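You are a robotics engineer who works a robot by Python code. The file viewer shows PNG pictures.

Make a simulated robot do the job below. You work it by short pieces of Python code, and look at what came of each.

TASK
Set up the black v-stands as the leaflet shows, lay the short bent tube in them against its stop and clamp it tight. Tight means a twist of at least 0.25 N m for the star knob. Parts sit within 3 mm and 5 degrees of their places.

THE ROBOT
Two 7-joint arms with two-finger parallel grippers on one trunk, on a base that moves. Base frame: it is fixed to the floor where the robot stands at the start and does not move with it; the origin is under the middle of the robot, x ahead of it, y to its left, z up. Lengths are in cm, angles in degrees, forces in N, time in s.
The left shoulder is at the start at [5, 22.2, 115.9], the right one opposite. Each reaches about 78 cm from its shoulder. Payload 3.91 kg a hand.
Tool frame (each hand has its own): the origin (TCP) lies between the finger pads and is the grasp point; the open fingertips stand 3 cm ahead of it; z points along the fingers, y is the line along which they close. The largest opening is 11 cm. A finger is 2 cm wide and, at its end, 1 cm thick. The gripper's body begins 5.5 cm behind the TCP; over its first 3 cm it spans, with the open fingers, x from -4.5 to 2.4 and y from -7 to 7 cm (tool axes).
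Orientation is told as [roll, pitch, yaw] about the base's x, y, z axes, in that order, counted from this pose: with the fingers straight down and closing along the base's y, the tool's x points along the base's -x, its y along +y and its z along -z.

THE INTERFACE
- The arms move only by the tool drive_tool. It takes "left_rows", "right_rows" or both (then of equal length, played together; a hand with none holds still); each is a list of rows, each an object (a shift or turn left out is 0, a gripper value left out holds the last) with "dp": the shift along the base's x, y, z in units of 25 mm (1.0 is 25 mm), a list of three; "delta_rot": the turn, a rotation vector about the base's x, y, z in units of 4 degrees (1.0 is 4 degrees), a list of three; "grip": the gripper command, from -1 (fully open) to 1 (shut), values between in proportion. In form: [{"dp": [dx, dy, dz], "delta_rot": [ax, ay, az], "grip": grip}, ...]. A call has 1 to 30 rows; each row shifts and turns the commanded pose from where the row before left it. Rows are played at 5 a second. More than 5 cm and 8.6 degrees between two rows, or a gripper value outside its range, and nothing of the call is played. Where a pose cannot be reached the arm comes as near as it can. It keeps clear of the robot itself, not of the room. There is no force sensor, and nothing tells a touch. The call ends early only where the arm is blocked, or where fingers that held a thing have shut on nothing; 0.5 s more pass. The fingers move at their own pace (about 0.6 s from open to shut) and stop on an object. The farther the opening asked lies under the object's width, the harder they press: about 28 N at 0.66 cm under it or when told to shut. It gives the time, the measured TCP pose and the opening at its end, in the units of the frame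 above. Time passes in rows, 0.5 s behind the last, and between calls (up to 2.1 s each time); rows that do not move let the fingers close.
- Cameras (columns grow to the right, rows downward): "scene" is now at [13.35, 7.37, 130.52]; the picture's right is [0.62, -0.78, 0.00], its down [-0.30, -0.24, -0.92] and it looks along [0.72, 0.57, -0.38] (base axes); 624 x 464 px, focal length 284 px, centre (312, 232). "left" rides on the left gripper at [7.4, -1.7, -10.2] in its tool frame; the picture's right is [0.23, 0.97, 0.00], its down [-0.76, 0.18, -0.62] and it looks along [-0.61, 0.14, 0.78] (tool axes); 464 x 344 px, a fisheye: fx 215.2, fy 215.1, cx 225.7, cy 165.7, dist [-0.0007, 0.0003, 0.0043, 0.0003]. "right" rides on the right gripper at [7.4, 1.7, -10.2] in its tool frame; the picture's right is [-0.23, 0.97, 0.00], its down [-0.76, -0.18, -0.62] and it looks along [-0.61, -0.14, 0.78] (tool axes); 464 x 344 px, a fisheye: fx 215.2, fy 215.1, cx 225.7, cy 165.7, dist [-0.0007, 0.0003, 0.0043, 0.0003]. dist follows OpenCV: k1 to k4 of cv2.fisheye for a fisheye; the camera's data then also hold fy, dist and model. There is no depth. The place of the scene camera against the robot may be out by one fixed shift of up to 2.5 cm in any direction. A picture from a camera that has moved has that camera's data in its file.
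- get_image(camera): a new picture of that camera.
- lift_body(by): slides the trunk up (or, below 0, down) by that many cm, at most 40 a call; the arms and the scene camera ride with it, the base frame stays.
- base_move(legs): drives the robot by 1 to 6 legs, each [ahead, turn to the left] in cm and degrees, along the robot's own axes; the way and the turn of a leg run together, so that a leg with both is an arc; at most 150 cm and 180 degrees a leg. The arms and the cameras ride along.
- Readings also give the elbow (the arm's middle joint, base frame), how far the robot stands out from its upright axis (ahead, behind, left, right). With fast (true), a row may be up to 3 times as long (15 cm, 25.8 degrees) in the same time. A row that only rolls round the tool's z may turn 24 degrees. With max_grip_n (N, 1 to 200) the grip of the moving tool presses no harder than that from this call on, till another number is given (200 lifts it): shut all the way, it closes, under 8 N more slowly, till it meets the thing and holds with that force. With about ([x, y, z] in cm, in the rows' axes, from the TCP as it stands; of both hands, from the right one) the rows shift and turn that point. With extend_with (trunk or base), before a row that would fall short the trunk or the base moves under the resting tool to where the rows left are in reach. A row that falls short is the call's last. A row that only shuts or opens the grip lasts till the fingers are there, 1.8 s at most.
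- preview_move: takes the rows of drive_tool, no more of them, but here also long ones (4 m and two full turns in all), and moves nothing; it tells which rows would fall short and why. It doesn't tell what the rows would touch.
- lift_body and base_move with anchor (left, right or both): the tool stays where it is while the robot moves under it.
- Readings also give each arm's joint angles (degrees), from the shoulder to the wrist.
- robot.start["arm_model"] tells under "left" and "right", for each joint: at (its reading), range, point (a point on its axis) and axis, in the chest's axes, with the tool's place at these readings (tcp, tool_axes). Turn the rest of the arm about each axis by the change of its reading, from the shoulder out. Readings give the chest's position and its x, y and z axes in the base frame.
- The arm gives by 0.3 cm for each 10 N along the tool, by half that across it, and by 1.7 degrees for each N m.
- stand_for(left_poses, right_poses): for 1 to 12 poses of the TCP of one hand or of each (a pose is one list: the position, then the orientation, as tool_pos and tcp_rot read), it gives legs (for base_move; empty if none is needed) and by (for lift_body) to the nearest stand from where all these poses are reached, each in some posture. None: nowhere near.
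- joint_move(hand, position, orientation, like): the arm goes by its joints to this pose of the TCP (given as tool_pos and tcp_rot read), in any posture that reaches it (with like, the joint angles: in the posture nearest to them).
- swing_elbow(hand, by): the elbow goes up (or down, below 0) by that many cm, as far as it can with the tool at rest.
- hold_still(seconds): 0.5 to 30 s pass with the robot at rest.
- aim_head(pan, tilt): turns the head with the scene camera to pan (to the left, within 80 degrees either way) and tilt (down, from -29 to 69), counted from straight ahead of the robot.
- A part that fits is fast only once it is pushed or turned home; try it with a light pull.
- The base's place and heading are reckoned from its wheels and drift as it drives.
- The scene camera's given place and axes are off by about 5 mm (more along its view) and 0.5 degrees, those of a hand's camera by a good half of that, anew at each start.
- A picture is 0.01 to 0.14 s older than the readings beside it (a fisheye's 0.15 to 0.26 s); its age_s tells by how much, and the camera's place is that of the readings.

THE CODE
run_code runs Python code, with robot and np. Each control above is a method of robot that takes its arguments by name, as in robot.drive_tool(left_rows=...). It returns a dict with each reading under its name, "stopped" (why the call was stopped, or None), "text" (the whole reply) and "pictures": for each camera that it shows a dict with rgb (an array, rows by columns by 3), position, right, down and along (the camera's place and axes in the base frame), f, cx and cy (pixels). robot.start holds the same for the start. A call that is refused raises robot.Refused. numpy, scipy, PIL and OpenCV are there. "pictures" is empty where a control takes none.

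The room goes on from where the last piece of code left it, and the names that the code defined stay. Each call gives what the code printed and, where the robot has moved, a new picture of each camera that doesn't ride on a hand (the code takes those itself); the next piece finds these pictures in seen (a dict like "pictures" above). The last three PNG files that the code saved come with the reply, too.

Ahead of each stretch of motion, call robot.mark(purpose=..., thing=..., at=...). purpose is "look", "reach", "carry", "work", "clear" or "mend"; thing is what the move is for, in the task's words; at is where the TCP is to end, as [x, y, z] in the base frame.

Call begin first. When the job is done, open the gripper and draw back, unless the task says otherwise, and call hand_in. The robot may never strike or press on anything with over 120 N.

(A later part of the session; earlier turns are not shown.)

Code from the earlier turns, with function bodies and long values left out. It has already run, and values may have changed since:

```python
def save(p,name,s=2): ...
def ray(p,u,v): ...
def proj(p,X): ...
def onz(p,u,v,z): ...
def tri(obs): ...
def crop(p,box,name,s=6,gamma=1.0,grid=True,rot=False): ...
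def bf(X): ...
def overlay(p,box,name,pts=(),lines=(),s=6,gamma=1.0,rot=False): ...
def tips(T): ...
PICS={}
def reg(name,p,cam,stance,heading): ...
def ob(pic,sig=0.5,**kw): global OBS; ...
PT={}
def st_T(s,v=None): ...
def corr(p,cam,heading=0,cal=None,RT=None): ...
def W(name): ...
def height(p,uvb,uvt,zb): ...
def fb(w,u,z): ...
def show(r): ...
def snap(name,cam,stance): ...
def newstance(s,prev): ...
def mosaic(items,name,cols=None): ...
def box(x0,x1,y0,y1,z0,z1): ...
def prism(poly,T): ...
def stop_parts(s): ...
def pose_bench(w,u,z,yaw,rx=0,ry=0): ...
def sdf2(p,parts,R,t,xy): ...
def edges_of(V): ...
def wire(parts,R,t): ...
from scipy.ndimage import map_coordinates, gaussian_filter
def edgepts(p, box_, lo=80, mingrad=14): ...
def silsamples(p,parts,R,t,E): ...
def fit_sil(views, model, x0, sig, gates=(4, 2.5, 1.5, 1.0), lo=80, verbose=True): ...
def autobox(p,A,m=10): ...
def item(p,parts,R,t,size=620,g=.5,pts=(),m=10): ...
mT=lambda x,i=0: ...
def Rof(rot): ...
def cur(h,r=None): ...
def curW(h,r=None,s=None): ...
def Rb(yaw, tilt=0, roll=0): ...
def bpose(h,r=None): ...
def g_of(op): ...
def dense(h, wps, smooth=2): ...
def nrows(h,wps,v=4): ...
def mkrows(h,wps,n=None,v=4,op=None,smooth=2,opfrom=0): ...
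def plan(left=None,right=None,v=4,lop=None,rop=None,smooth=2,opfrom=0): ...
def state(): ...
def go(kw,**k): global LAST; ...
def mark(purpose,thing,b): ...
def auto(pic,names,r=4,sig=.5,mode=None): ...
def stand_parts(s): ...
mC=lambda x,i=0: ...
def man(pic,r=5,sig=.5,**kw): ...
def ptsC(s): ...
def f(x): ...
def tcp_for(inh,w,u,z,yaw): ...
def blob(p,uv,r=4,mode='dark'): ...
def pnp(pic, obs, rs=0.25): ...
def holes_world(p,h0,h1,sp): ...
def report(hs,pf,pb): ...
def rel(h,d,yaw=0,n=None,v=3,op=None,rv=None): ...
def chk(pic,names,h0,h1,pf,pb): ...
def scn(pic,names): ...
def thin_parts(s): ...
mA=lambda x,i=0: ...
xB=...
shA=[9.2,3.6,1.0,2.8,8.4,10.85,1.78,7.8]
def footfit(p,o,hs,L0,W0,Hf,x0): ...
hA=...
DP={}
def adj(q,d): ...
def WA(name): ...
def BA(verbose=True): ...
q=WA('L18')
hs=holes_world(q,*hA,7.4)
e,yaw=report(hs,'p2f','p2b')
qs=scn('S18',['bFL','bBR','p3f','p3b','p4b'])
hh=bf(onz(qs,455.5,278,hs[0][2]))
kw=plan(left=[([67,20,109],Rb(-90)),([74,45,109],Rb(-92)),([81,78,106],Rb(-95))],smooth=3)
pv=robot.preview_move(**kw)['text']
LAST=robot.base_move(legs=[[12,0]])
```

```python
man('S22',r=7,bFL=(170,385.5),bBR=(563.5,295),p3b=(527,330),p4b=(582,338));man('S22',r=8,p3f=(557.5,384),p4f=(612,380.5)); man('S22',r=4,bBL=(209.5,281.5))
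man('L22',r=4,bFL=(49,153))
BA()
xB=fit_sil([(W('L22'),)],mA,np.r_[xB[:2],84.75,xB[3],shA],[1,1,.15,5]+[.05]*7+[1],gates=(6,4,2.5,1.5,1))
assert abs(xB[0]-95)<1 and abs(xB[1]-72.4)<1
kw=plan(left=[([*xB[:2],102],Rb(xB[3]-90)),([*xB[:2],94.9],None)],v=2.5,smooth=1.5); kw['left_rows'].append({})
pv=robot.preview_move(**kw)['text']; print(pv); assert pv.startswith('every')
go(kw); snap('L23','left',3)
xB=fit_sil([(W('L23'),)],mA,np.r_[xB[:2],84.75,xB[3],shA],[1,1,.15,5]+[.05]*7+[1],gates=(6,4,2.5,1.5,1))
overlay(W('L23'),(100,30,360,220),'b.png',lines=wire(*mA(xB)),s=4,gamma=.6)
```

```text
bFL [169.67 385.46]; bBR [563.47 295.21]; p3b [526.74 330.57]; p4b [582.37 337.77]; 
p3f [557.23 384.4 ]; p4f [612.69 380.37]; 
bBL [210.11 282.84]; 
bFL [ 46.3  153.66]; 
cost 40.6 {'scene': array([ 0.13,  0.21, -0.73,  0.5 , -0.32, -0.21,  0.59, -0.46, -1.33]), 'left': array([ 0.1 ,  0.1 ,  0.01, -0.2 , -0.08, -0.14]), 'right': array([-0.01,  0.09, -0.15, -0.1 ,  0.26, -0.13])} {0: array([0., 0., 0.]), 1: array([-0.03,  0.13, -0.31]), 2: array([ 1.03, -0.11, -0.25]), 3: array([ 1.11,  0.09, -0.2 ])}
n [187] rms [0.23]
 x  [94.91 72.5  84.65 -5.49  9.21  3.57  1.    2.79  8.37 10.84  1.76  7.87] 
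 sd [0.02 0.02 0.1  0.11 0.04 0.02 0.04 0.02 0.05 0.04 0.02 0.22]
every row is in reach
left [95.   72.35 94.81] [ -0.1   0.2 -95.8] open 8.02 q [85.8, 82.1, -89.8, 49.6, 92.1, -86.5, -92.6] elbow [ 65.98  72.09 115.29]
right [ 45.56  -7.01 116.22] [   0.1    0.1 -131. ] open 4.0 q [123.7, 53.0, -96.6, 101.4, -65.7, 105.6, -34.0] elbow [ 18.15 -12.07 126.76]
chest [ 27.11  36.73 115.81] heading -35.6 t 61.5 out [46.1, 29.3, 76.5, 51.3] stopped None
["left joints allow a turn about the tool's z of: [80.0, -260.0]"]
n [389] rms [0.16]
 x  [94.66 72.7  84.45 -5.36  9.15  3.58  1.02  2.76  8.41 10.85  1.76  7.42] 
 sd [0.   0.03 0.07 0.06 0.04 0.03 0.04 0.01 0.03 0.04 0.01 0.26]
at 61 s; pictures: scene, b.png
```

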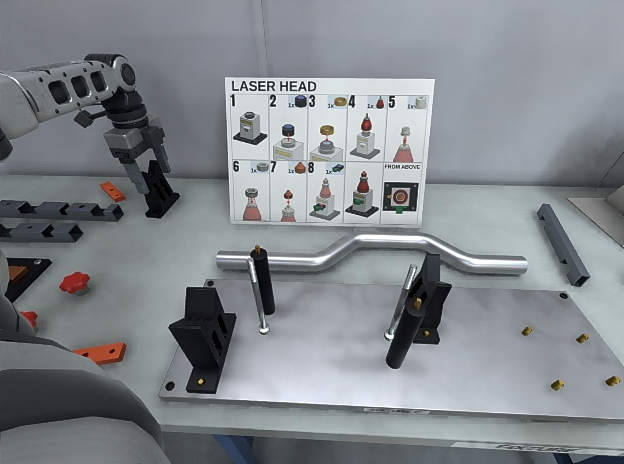

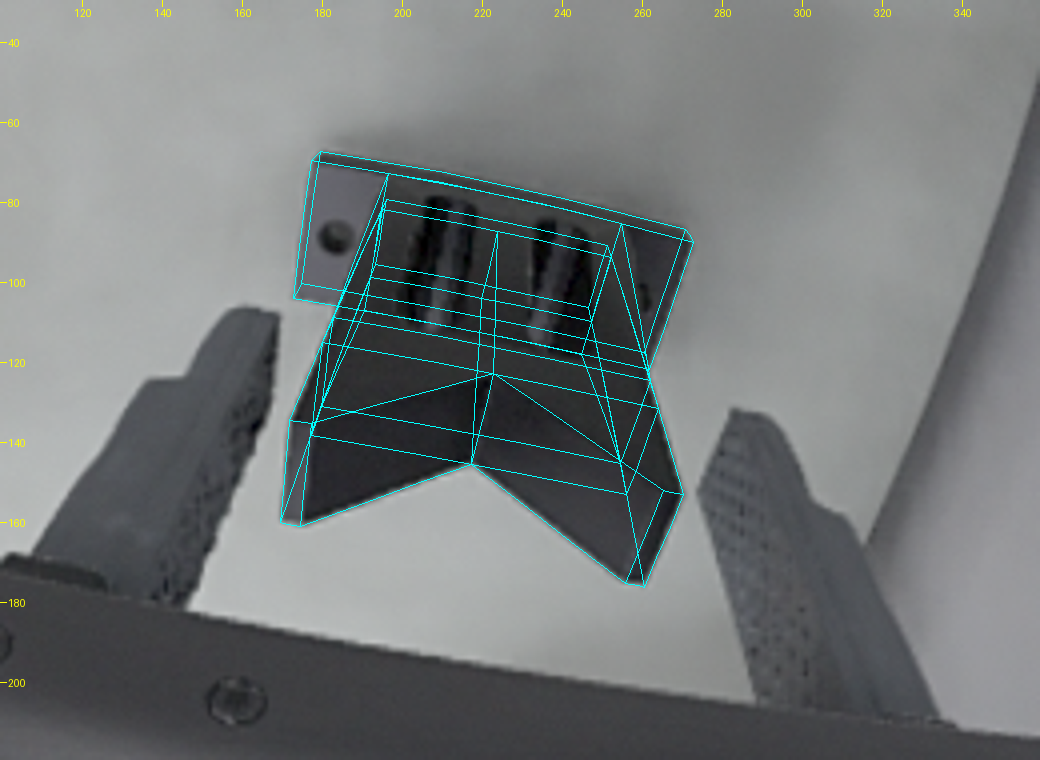

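```python
go({'left_rows':rel('left',[-.3,.1,0])+[{'grip':1}]})
assert 5.2<LAST['left_opening']<5.9
c3=(bf(PT['p3f'])+bf(PT['p3b']))/2
mark('carry','black v-stand',[c3[0],c3[1],96.8])
kw=plan(left=[([xB[0]-1,xB[1]-.3,101],None),([79,60,108],Rb(-93)),([77,18,109],Rb(-90)),([66,4,109],None),([c3[0],c3[1]-.4,106],None)],right=[([43,-17,114],Rb(-190)),([44,-21,110],Rb(-265))],smooth=3)
for h in kw: kw[h].append({})
print(len(kw['left_rows']))
pv=robot.preview_move(**kw)['text']; print(pv); assert pv.startswith('every')
go(kw)
LAST=robot.aim_head(pan=0,tilt=50); state()
snap('L24','left',3);snap('S24','scene',3);snap('R24','right',3)
overlay(W('L24'),(140,30,320,200),'a.png',pts=[PT[n] for n in('p3f','p3b','p4f','p4b','bFR','bBR')],s=7,gamma=.5)
p=W('S24'); overlay(p,autobox(p,[PT['p3f'],PT['p3b'],PT['bFR'],PT['bBR'],PT['p3b']+[0,0,16]],25),'b.png',pts=[PT[n] for n in('p3f','p3b','p4f','p4b','bFR','bBR')],s=6,gamma=.5)
```

```text
left [94.62 72.59 94.83] [  0.    0.  -95.7] open 5.59 q [85.7, 82.9, -89.7, 50.7, 92.1, -86.6, -92.3] elbow [ 65.69  72.12 115.51]
right [ 45.59  -7.   116.22] [   0.     0.1 -131. ] open 4.0 q [123.7, 53.0, -96.6, 101.4, -65.7, 105.6, -34.0] elbow [ 18.15 -12.07 126.76]
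chest [ 27.14  36.73 115.81] heading -35.6 t 62.5 out [46.1, 29.3, 76.5, 51.3] stopped None
["left joints allow a turn about the tool's z of: [80.0, -260.0]"]
26
every row is in reach
left [ 59.71   3.13 105.92] [  0.   -0.2 -90. ] open 5.59 q [99.6, -4.3, -85.4, 64.6, 97.0, -97.3, 15.4] elbow [ 65.27  31.32 121.11]
right [ 43.89 -20.88 109.8 ] [ 0.2 -0.1 94.9] open 4.0 q [121.3, 57.9, -110.6, 83.1, -74.7, 98.3, 72.8] elbow [ 16.56 -12.81 124.44]
chest [ 27.17  36.69 115.95] heading -35.6 t 68.8 out [53.0, 29.3, 29.3, 53.0] stopped None
["left joints allow a turn about the tool's z of: [180.0, -160.0]", "right joints allow a turn about the tool's z of: [100.0, -240.0]"]
left [ 59.7    3.13 105.91] [  0.   -0.2 -90. ] open 5.59 q [99.6, -4.3, -85.4, 64.5, 97.0, -97.3, 15.4] elbow [ 65.27  31.32 121.11]
right [ 43.9  -20.88 109.8 ] [ 0.2 -0.1 94.9] open 4.0 q [121.3, 57.9, -110.6, 83.1, -74.7, 98.3, 72.8] elbow [ 16.56 -12.81 124.44]
chest [ 27.17  36.68 115.95] heading -35.6 t 70.2 out [53.1, 29.3, 29.3, 53.0] stopped None
at 70 s; pictures: scene, a.png, b.png
```

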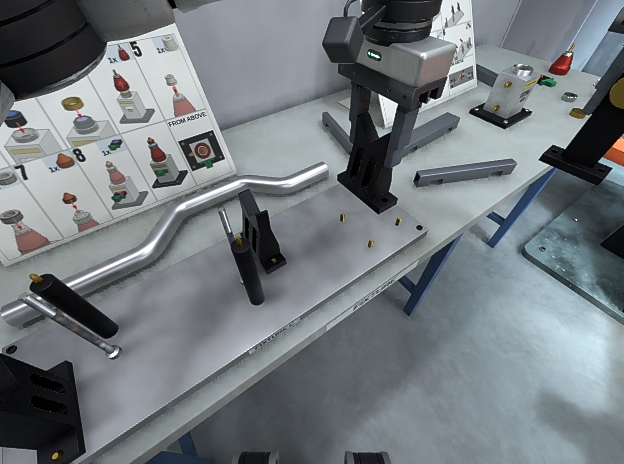

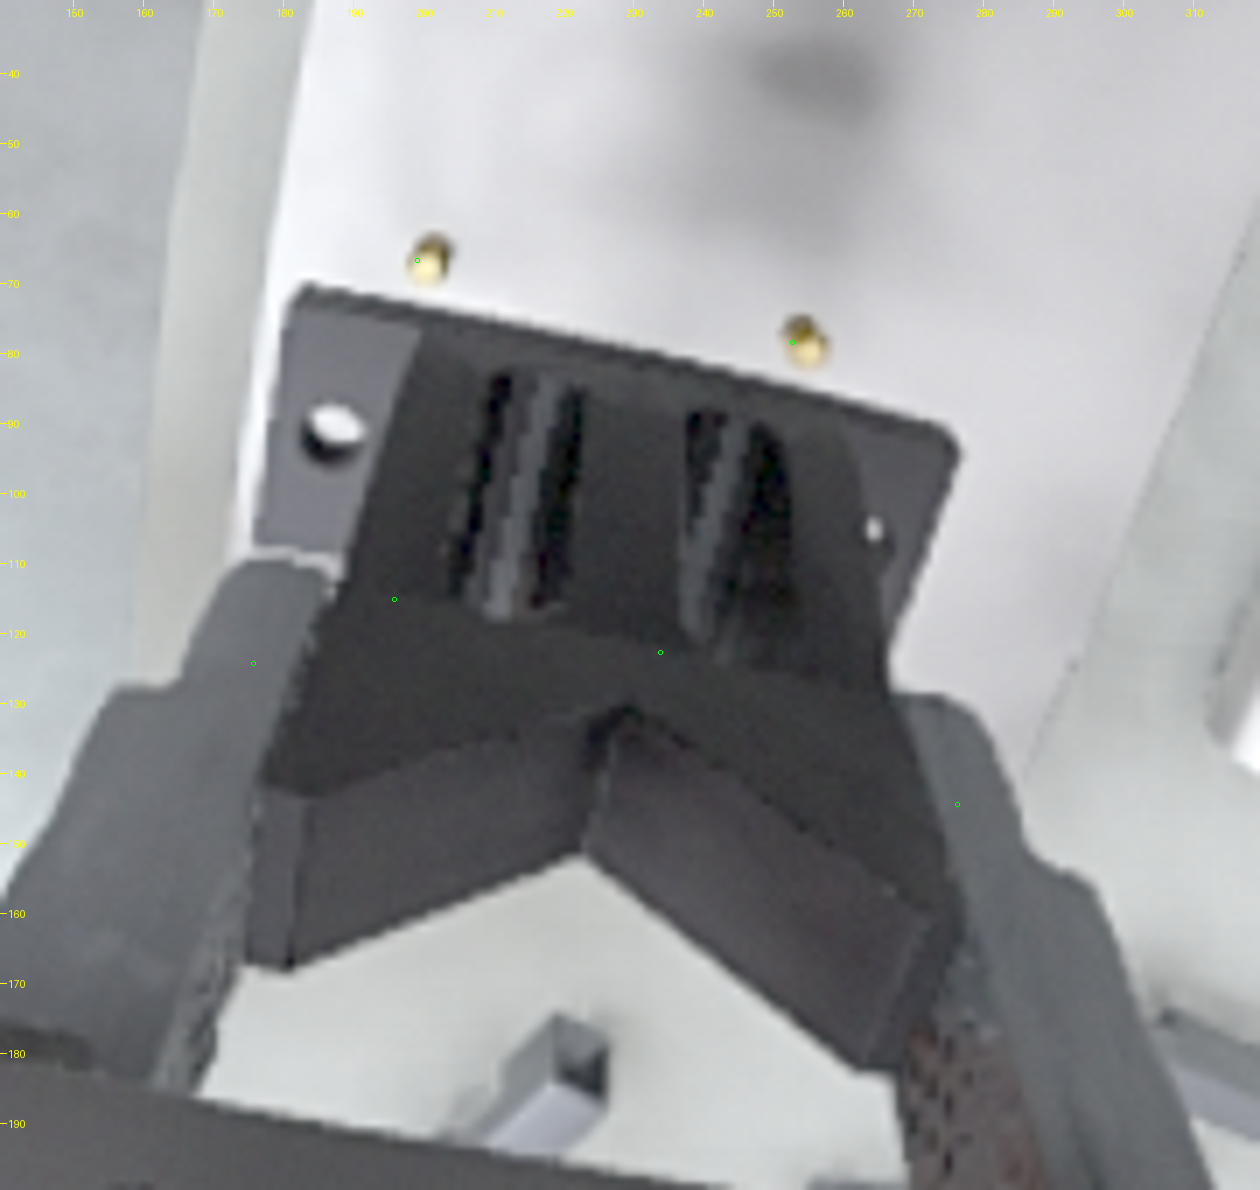

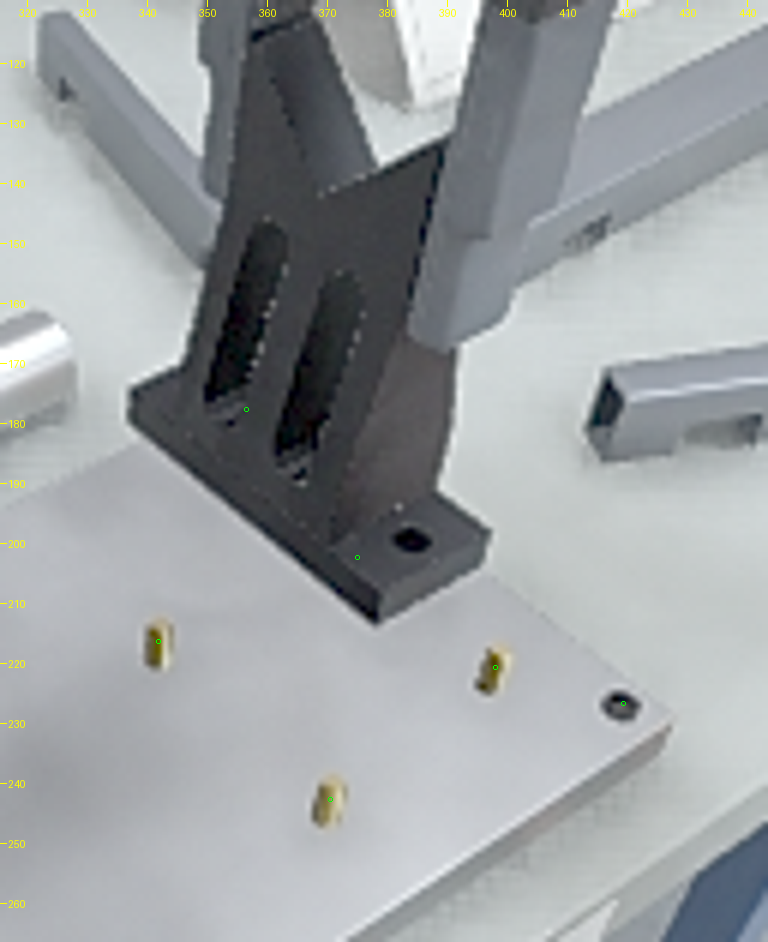

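```python
ob('L24',p3f=(201.1,66.6),p3b=(254.5,78.4),sig=.3)
ob('S24',p3b=(341.8,216.8),p3f=(370.3,243),p4f=(397.7,221.3),bFR=(418.8,227)); man('S24',r=8,bBL=(10,349))
BA()
hB=footfit(WA('L24'),dict(ftn0=(180.4,72.9),fbn0=(182.8,69.6),ftf0=(175.1,107.4),ftn1=(277.1,93.2),h0=(186.9,91.5)),7.4,9.17,3.58,1.03,[59.7,3.2,105.91-10.2,0]); print(hB)
q=WA('L24'); print(DP['L24']); hs=holes_world(q,*hB,7.41); e,yaw=report(hs,'p3f','p3b')
hh=bf(onz(WA('S24'),384.2,199.5,hs[0][2])); print('scene hole',hh,'tri',bf(tri([(WA('S24'),384.2,199.5),(q,*hB[0])])[0])); sbias=hh-hs[0]
assert np.abs(e).max()<.8 and abs(yaw)<1.5 and 96<hs[0][2]<97.5
go({'left_rows':rel('left',[e[0],e[1],89.8-hs[0][2]],yaw,n=4)+[{}]})
snap('L25','left',3);snap('S25','scene',3)
overlay(W('L25'),(100,0,360,200),'a.png',pts=[PT[n] for n in('p3f','p3b','p4f','p4b','bFR','bBR')],s=4,gamma=.5)
overlay(W('S25'),(320,160,440,270),'b.png',pts=[PT[n] for n in('p3f','p3b','p4f','p4b','bFR','bBR')],s=9,gamma=.5)
hs=holes_world(W('L25'),*hB,7.41); e,yaw=report(hs,'p3f','p3b')
```

```text
bBL [ 10.41 350.88]; 
cost 42.6 {'scene': array([ 0.1 ,  0.13, -0.79,  0.49, -0.34, -0.22,  0.66, -0.47, -1.42]), 'left': array([ 0.05,  0.1 ,  0.01, -0.2 , -0.06, -0.17]), 'right': array([ 0.01,  0.07, -0.15, -0.11,  0.26, -0.15])} {0: array([0., 0., 0.]), 1: array([-0.03,  0.16, -0.3 ]), 2: array([ 1.04, -0.13, -0.24]), 3: array([ 1.03,  0.09, -0.28])}
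foot [59.49  3.19 95.84  0.49 -0.01  0.02  9.19  3.6 ] 5.44
[array([186.99,  91.86]), array([262.55, 107.63])]
[-0.07 -0.03  0.02 -0.01  0.02  0.  ]
holes [55.79  3.15 96.84] [63.19  3.21 96.84] need [0.23 0.37] [0.22 0.35] yaw -0.14
scene hole [55.94  2.93 96.84] tri [55.79  3.2  97.08]
left [59.74  3.32 98.99] [ -0.1   -0.1  -89.98] open 5.59 q [93.4, -2.5, -90.2, 68.8, 93.2, -90.6, 17.1] elbow [ 66.05  31.84 117.37]
right [ 43.75 -20.91 109.78] [ 0.2  -0.1  94.82] open 4.0 q [121.3, 57.8, -110.6, 83.1, -74.6, 98.4, 72.8] elbow [ 16.31 -12.71 124.25]
chest [ 27.05  36.59 115.74] heading -35.7 t 71.4 out [53.1, 29.3, 29.3, 53.0] stopped None
["left joints allow a turn about the tool's z of: [180.0, -150.0]"]
holes [55.87  3.44 89.85] [63.28  3.5  89.85] need [0.14 0.08] [0.13 0.06] yaw -0.11
at 71 s; pictures: scene, a.png, b.png
```

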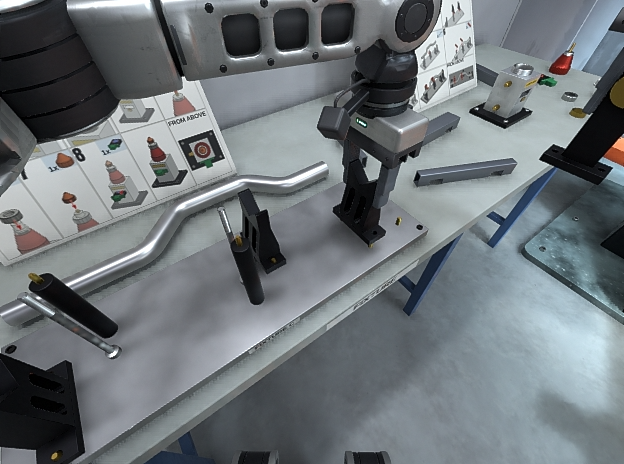

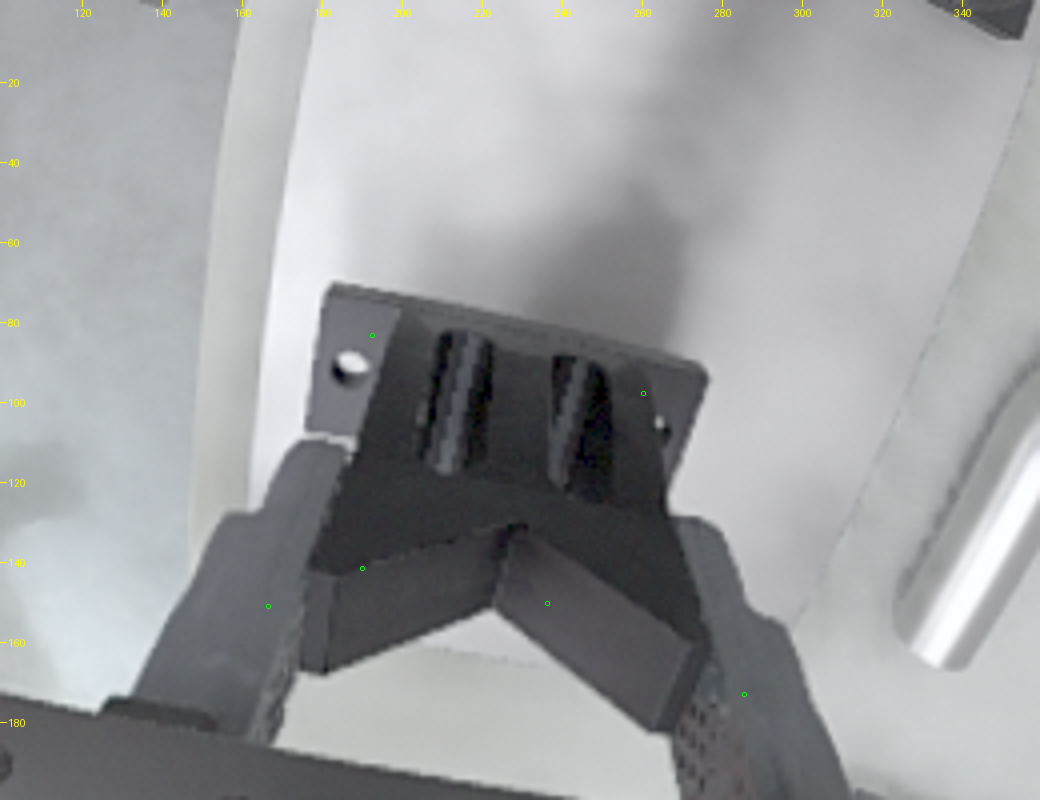

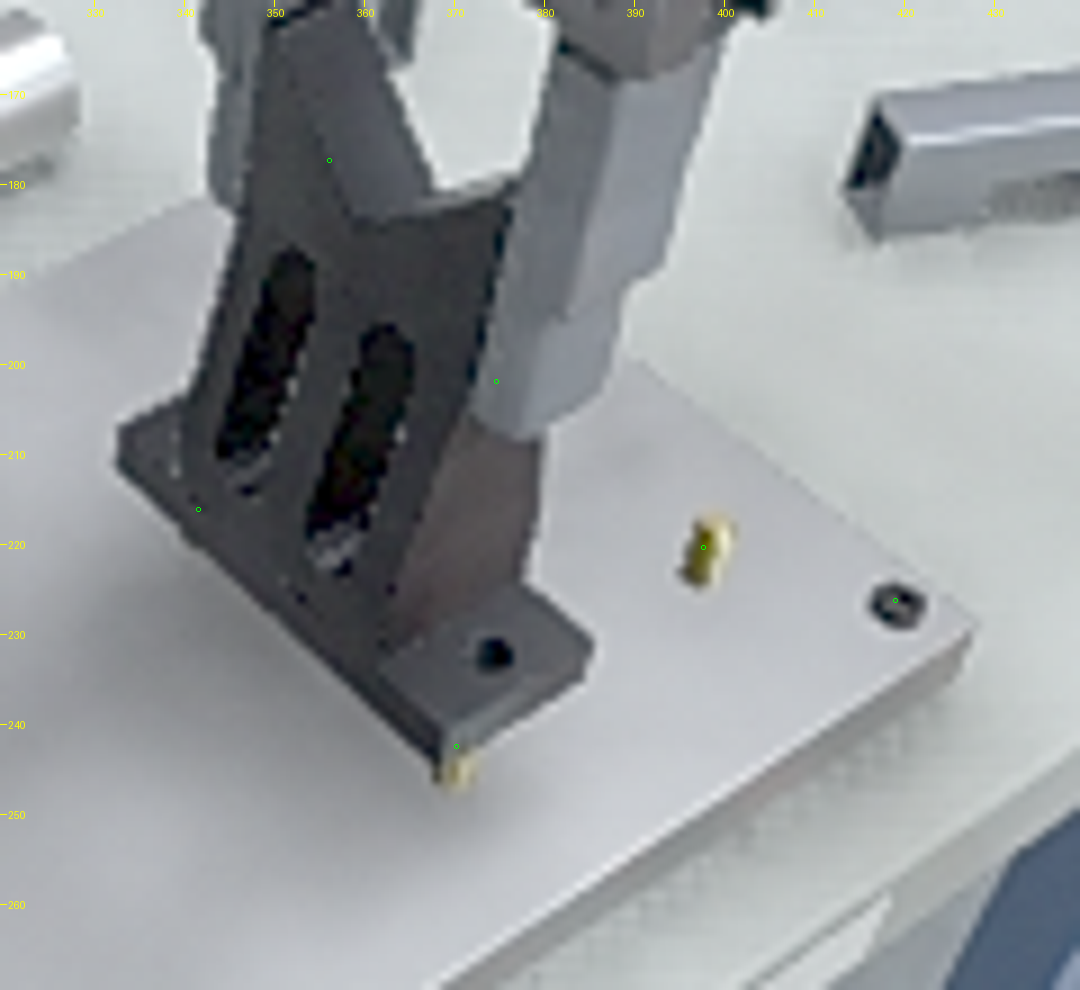

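```python
def edge_w(p,w0,us,z=86.6,half=.8,axis=0):
    a=p['rgb'].astype(float); out=[]
    ws=np.arange(w0-half,w0+half,.01); prof=np.zeros((len(ws),3))
    for u in us:
        q=proj(p,[fb(w,u,z) if axis==0 else fb(u,w,z) for w in ws])
        prof+=np.stack([map_coordinates(a[...,c],[q[:,1],q[:,0]],order=1) for c in range(3)],1)
    g=np.linalg.norm(np.gradient(gaussian_filter(prof,(6,0)),axis=0),axis=1); return round(ws[np.argmax(g)],2)
for p in(WA('L24'),W('L25')): print(edge_w(p,52.6,np.arange(5,10,.2)),edge_w(p,71.8,np.arange(0,8,.2)))
qs=scn('S25',['bFR','p4f','bBL'])
for z in(hs[0][2],hs[0][2]+.2): print(bf(onz(qs,374.5,232.3,z)),bf(onz(qs,374.5,232.3,z))-sbias)
print(bf(PT['p3f']))
```

```text
52.8 71.51
52.99 71.26
pnp S25 [-0.01  0.07  0.08 -0.07  0.02  0.11] res [ 0.09 -0.16 -0.09  0.15  0.    0.01]
[55.94  3.29 89.85] [55.78  3.51 89.85]
[55.83  3.43 90.05] [55.68  3.65 90.05]
[56.02  3.52 87.25]
at 71 s; pictures: none, as the robot has not moved
```

```python
go({'left_rows':rel('left',[.2,.04,-.3],-.1)+[{}]+rel('left',[0,0,-1.7],n=3)+[{}]})
snap('L26','left',3);snap('S26','scene',3)
mosaic([(W('L26'),(140,30,320,200),4,.6),(W('S26'),(320,160,440,270),6,.6)],'a.png')
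overlay(PICS['R24']['p'],(160,50,300,210),'b.png',s=7,gamma=.45)
```

```text
left [59.9   3.39 97.03] [ -0.5   -0.2  -90.08] open 5.59 q [91.1, -2.3, -91.1, 68.4, 91.8, -88.9, 16.4] elbow [ 66.5   31.79 116.51]
right [ 43.73 -20.86 109.8 ] [ 0.2  -0.1  94.82] open 4.0 q [121.3, 57.8, -110.6, 83.1, -74.6, 98.4, 72.9] elbow [ 16.54 -12.92 124.32]
chest [ 27.01  36.61 115.75] heading -35.7 t 72.7 out [53.0, 29.3, 29.3, 53.0] stopped None
["left joints allow a turn about the tool's z of: [180.0, -150.0]"]
at 73 s; pictures: scene, a.png, b.png
```

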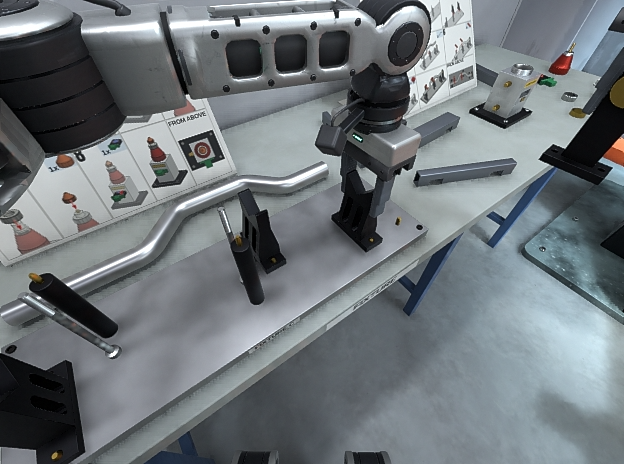

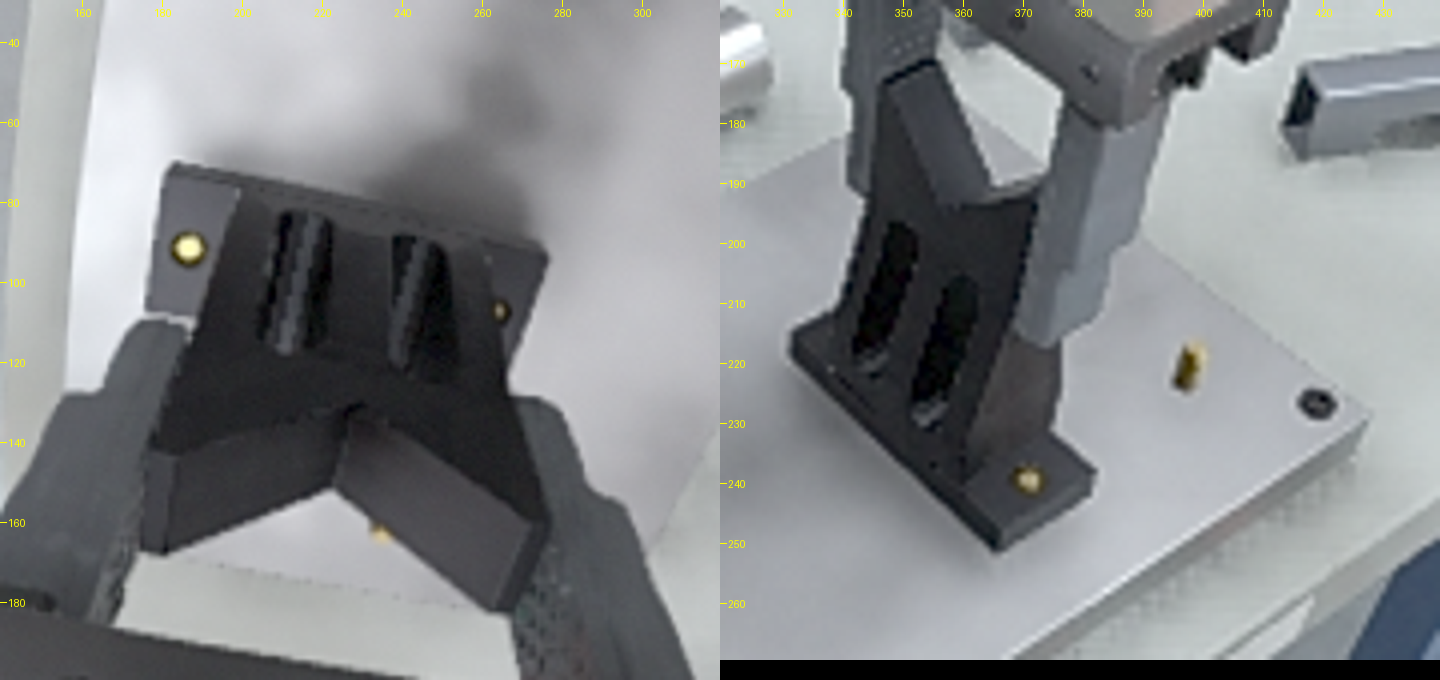

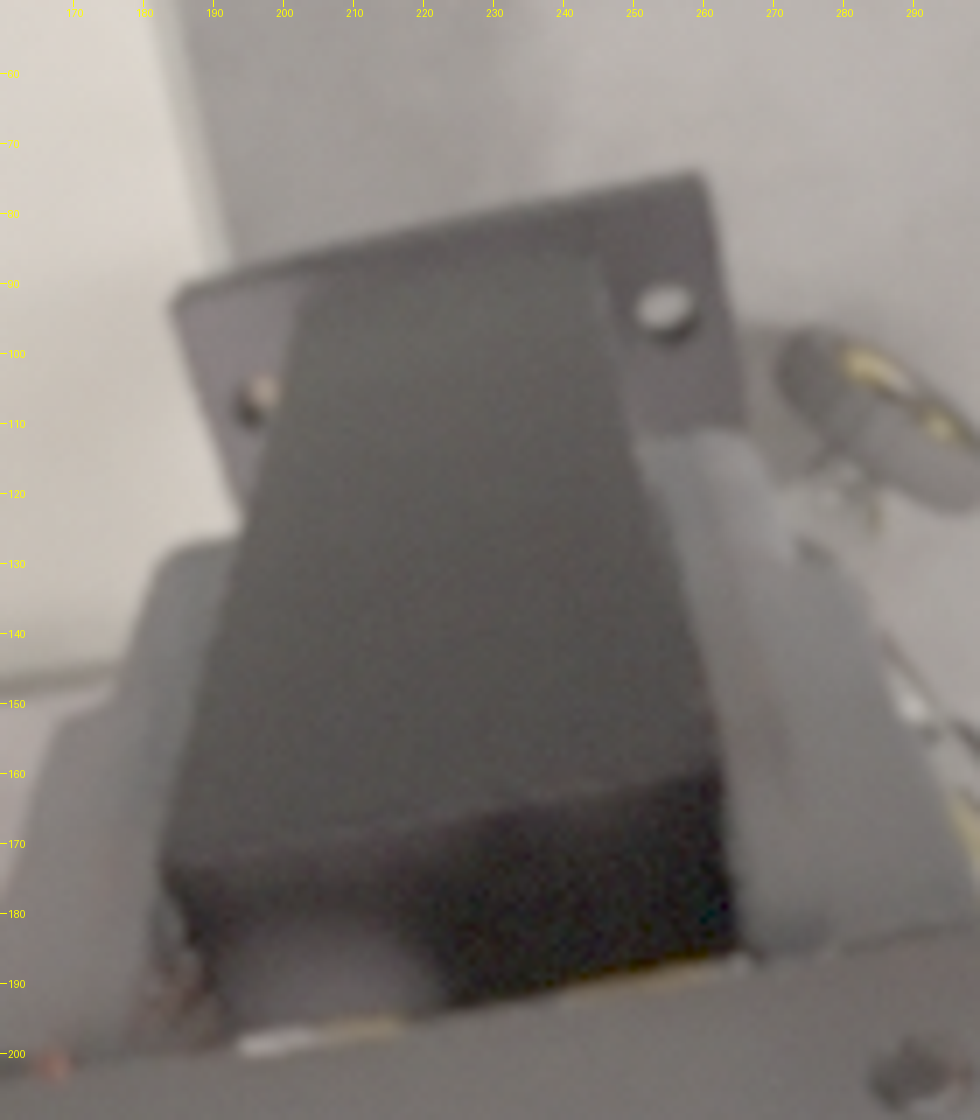

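```python
mark('work','black v-stand',[59.9,3.4,96.6])
go({'left_rows':rel('left',[0,0,-.95],n=2)+[{}]})
snap('L27','left',3)
mark('clear','black v-stand',[60,3.5,106])
go({'left_rows':rel('left',[0,0,.4])+[{'grip':g_of(7.6)}]+rel('left',[0,0,6],n=2)})
c4=(bf(PT['p4f'])+bf(PT['p4b']))/2
mark('carry','stop',[c4[0],c4[1],97])
kw=plan(left=[([62,5,106],None),([76,14,104],None),([82.5,25,97],Rb(-90))],lop=4.4,opfrom=1)
n=len(kw['left_rows'])
rr=plan(right=[([56,-10,109],Rb(91)),([c4[0],c4[1]+.2,106.6],Rb(90))])['right_rows']
kw['right_rows']=[{}]*4+rr+[{}]; m=max(n,len(kw['right_rows']))
for h in kw: kw[h]=kw[h]+[{}]*(m-len(kw[h]))
pv=robot.preview_move(**kw)['text']; print(pv); assert pv.startswith('every')
go(kw)
snap('L28','left',3);snap('S28','scene',3);snap('R28','right',3)
overlay(W('R28'),(130,20,310,200),'a.png',pts=[PT[n] for n in('p4f','p4b','bFR','bBR')],s=7,gamma=.6)
overlay(W('S28'),(320,110,460,270),'b.png',pts=[PT[n] for n in('p4f','p4b','bFR','bBR')],s=7,gamma=.5)
save(PICS['L28']['p'],'c.png',2.5)
```

```text
left [59.94  3.4  96.59] [ -0.2   -0.2  -90.08] open 5.59 q [90.7, -2.6, -91.4, 68.1, 91.3, -88.7, 16.3] elbow [ 66.09  31.76 115.97]
right [ 43.7  -20.83 109.86] [ 0.2   0.   94.82] open 4.0 q [121.3, 57.9, -110.6, 83.2, -74.6, 98.3, 72.9] elbow [ 16.54 -12.92 124.32]
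chest [ 27.01  36.54 115.71] heading -35.7 t 73.4 out [52.9, 29.3, 29.3, 53.0] stopped None
["left joints allow a turn about the tool's z of: [180.0, -150.0]"]
left [ 60.02   3.55 102.53] [ -0.2   -0.1  -90.08] open 7.6 q [96.7, -2.9, -88.1, 66.8, 95.7, -93.9, 15.7] elbow [ 65.87  32.05 119.54]
right [ 43.75 -20.83 109.85] [ 0.2  -0.1  94.82] open 4.0 q [121.3, 57.9, -110.6, 83.2, -74.6, 98.3, 72.9] elbow [ 16.54 -12.92 124.32]
chest [ 27.05  36.54 115.73] heading -35.7 t 75.5 out [53.0, 29.3, 29.3, 53.0] stopped None
["left joints allow a turn about the tool's z of: [180.0, -160.0]"]
every row is in reach
left [82.61 24.85 96.59] [  0.4    0.1  -90.08] open 4.43 q [89.7, 40.8, -89.9, 82.0, 89.3, -89.9, -13.1] elbow [ 73.82  52.3  115.63]
right [ 59.93  -3.8  106.68] [-0.    0.2  89.92] open 4.0 q [114.2, 27.7, -108.2, 81.5, -68.2, 87.2, 104.0] elbow [ 31.12  -8.69 126.5 ]
chest [ 27.11  36.7  115.93] heading -35.7 t 78.9 out [57.9, 29.3, 46.4, 41.5] stopped None
["left joints allow a turn about the tool's z of: [150.0, -180.0]", "right joints allow a turn about the tool's z of: [70.0, -280.0]"]
at 79 s; pictures: scene, a.png, b.png, c.png
```

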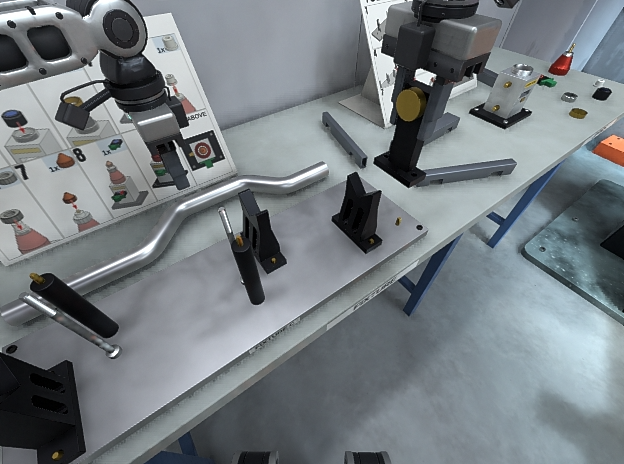

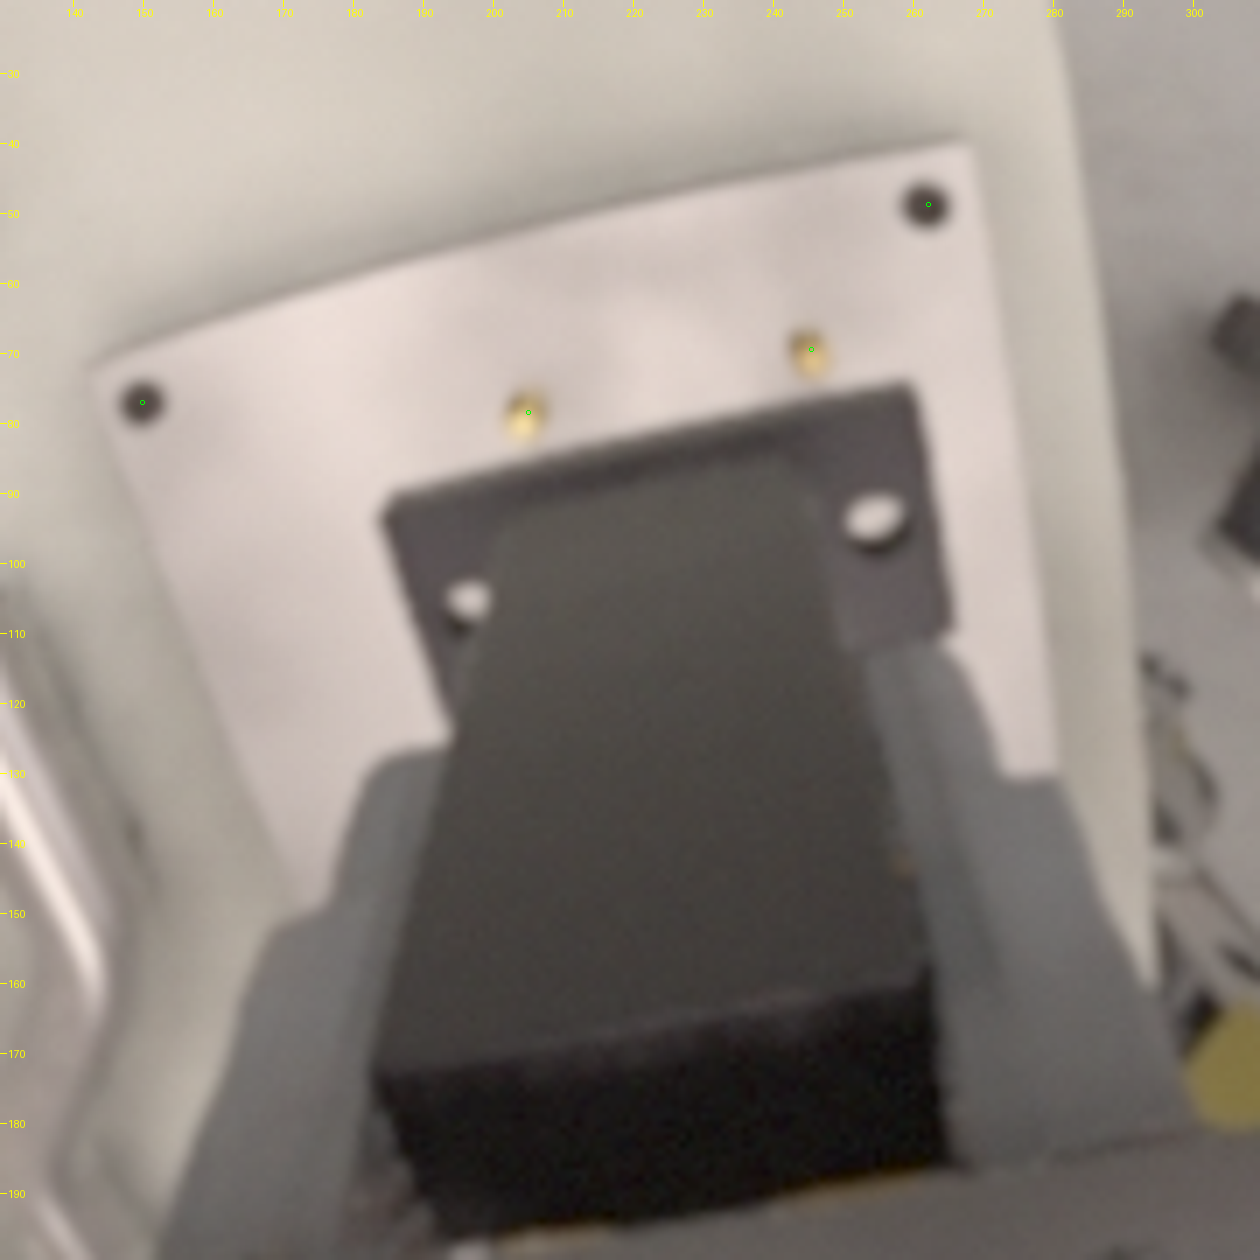

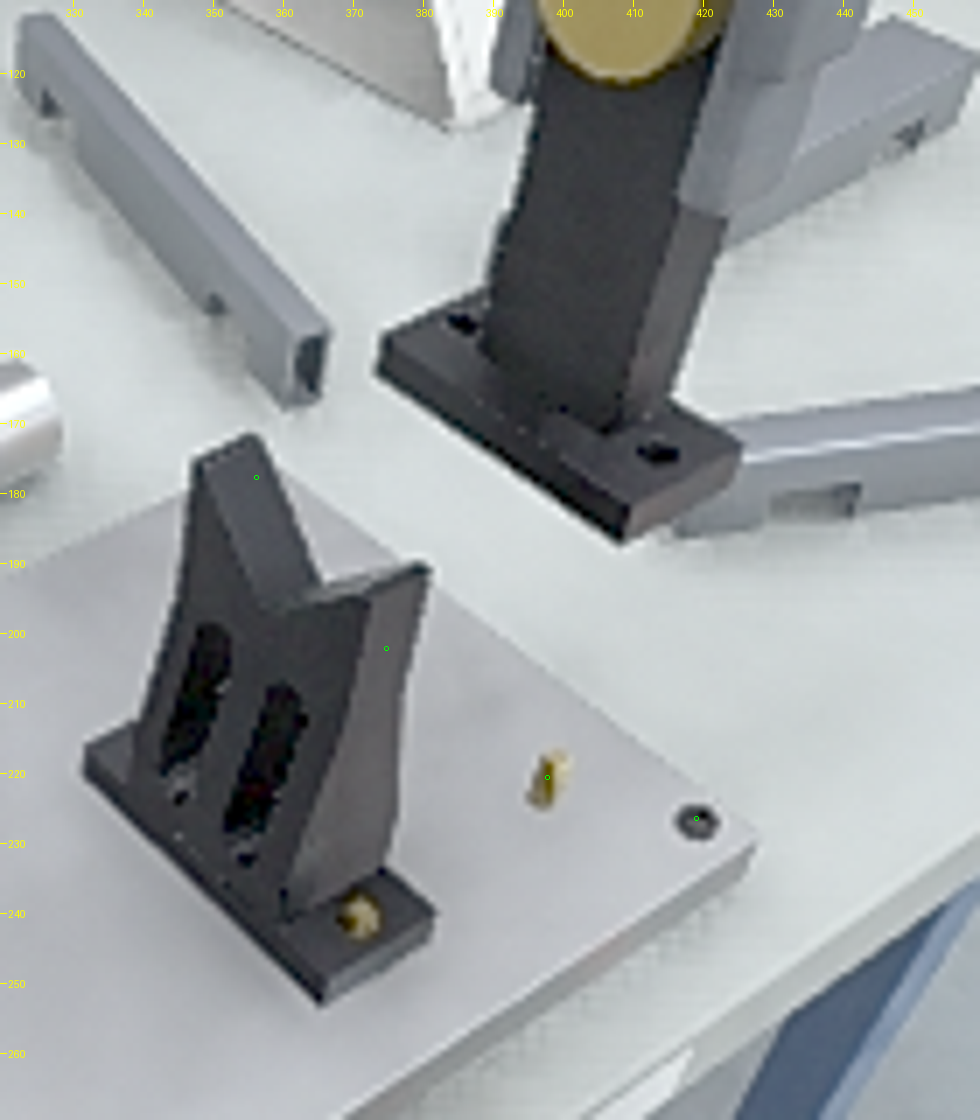

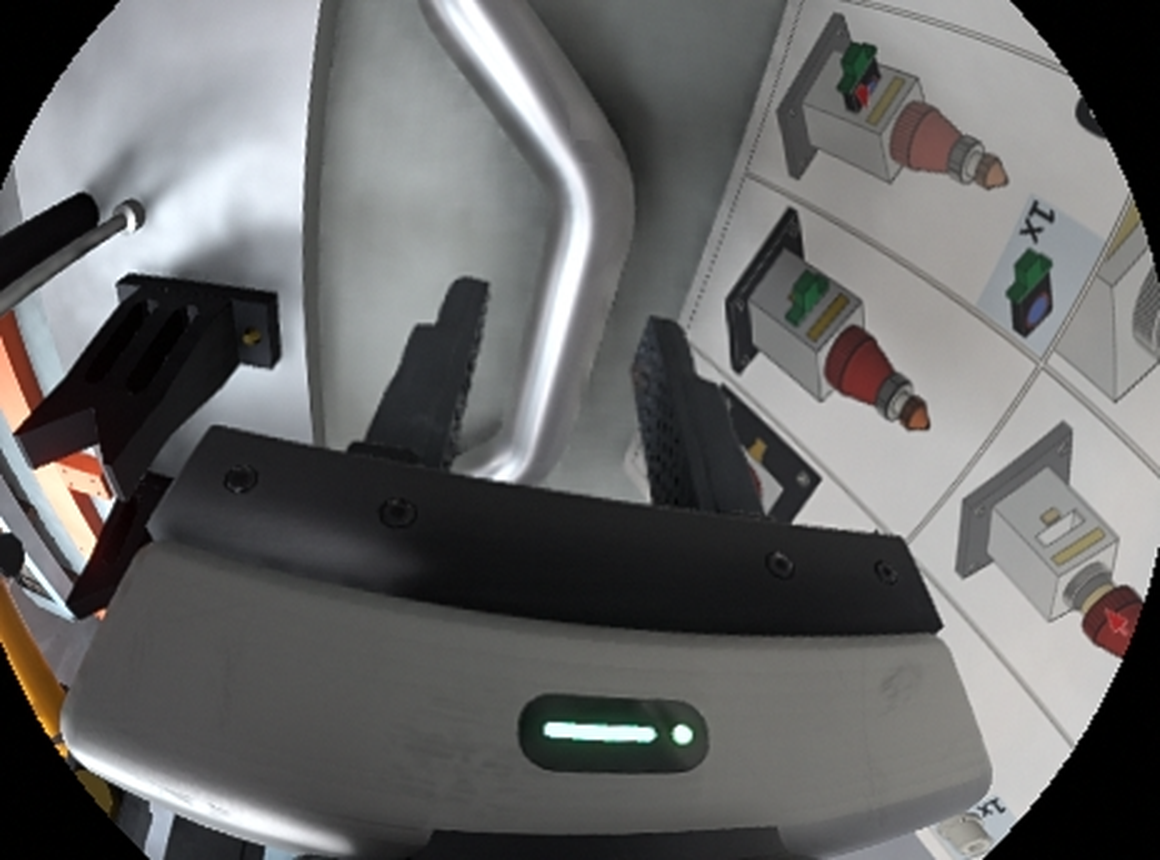

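```python
man('R28',r=6,bFR=(261.7,48.7),bBR=(149.7,77),sig=.3); ob('R28',p4f=(245.1,70),p4b=(204.5,79),sig=.3)
ob('L28',nut2=(51.5,86),sig=1)
BA()
_pc=ptsC
def ptsC(s):
    d=_pc(s); d['ftf1']=(s[0]/2,-s[1]/2,s[2]); return d
q=WA('R28'); print(DP['R28'])
hT=footfit(q,dict(ftn1=(260.4,75.9),ftn0=(183.2,93.5),ftf1=(265.9,109.8),h1=(254.5,94.3),h0=(196.4,106.5)),5.8,7.6,3.58,1.03,[59.8,-3.8,96.2,180]); print(hT)
hT=hT[::-1]
hs=holes_world(q,*hT,5.8); e,yaw=report(hs,'p4f','p4b')
qs=scn('S28',['bFR','p4f','bBL'])
print('tri',bf(tri([(qs,413.6,174.2),(q,*hT[0])])[0]),bf(tri([(qs,385.5,155.6),(q,*hT[1])])[0]))
assert np.abs(e).max()<.8 and abs(yaw)<1.5 and 96<hs[0][2]<98
go({'right_rows':rel('right',[e[0],e[1],89.8-hs[0][2]],yaw,n=4)+[{}]})
snap('R29','right',3);snap('S29','scene',3)
e,yaw,hs,q=chk('R29',['bFR','bBR'],*hT,'p4f','p4b')
mosaic([(q,(100,20,320,200),4,.6,dict(pts=[PT[n] for n in('p4f','p4b','bFR','bBR')])),(W('S29'),(350,160,440,250),8,.5,dict(pts=[PT['p4f']]))],'a.png')
```

```text
bFR [261.7   48.94]; bBR [149.84  77.25]; 
cost 43.9 {'scene': array([ 0.11,  0.08, -0.81,  0.48, -0.36, -0.23,  0.65, -0.46, -1.47]), 'left': array([ 0.07,  0.07, -0.  , -0.2 , -0.04, -0.18]), 'right': array([ 0.04,  0.07, -0.18, -0.1 ,  0.24, -0.18])} {0: array([0., 0., 0.]), 1: array([-0.04,  0.16, -0.3 ]), 2: array([ 1.01, -0.15, -0.23]), 3: array([ 0.99,  0.07, -0.26])}
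[-0.01 -0.02  0.01 -0.01 -0.01  0.01]
foot [ 59.68  -3.62  96.33 180.21  -0.02  -0.03   7.57   3.56] 5.96
[array([196.77, 106.93]), array([254.38,  94.72])]
holes [56.78 -3.63 97.36] [62.58 -3.61 97.36] need [ 0.05 -0.16] [ 0.05 -0.14] yaw 0.2
pnp S28 [-0.03  0.03  0.11 -0.05 -0.    0.11] res [-0.   -0.04  0.    0.01 -0.    0.01]
tri [56.8  -3.74 97.64] [62.56 -3.69 97.64]
left [82.55 24.87 96.59] [  0.4    0.1  -90.06] open 4.43 q [89.7, 40.8, -89.9, 82.0, 89.3, -89.9, -13.1] elbow [ 73.77  52.31 115.63]
right [59.82 -3.94 98.98] [-0.    0.2  89.94] open 4.0 q [107.0, 28.5, -111.4, 84.6, -73.9, 78.9, 106.0] elbow [ 32.01  -9.97 122.88]
chest [ 27.06  36.7  115.93] heading -35.7 t 80.3 out [57.9, 29.3, 46.4, 42.0] stopped None
["right joints allow a turn about the tool's z of: [80.0, -280.0]"]
pnp R29 [ 0.06 -0.22 -0.19 -0.04 -0.02  0.06] res [-0.01 -0.03  0.02  0.02]
holes [56.8  -4.01 89.45] [62.6  -3.98 89.45] need [0.03 0.21] [0.03 0.22] yaw 0.12
at 80 s; pictures: scene, a.png
```

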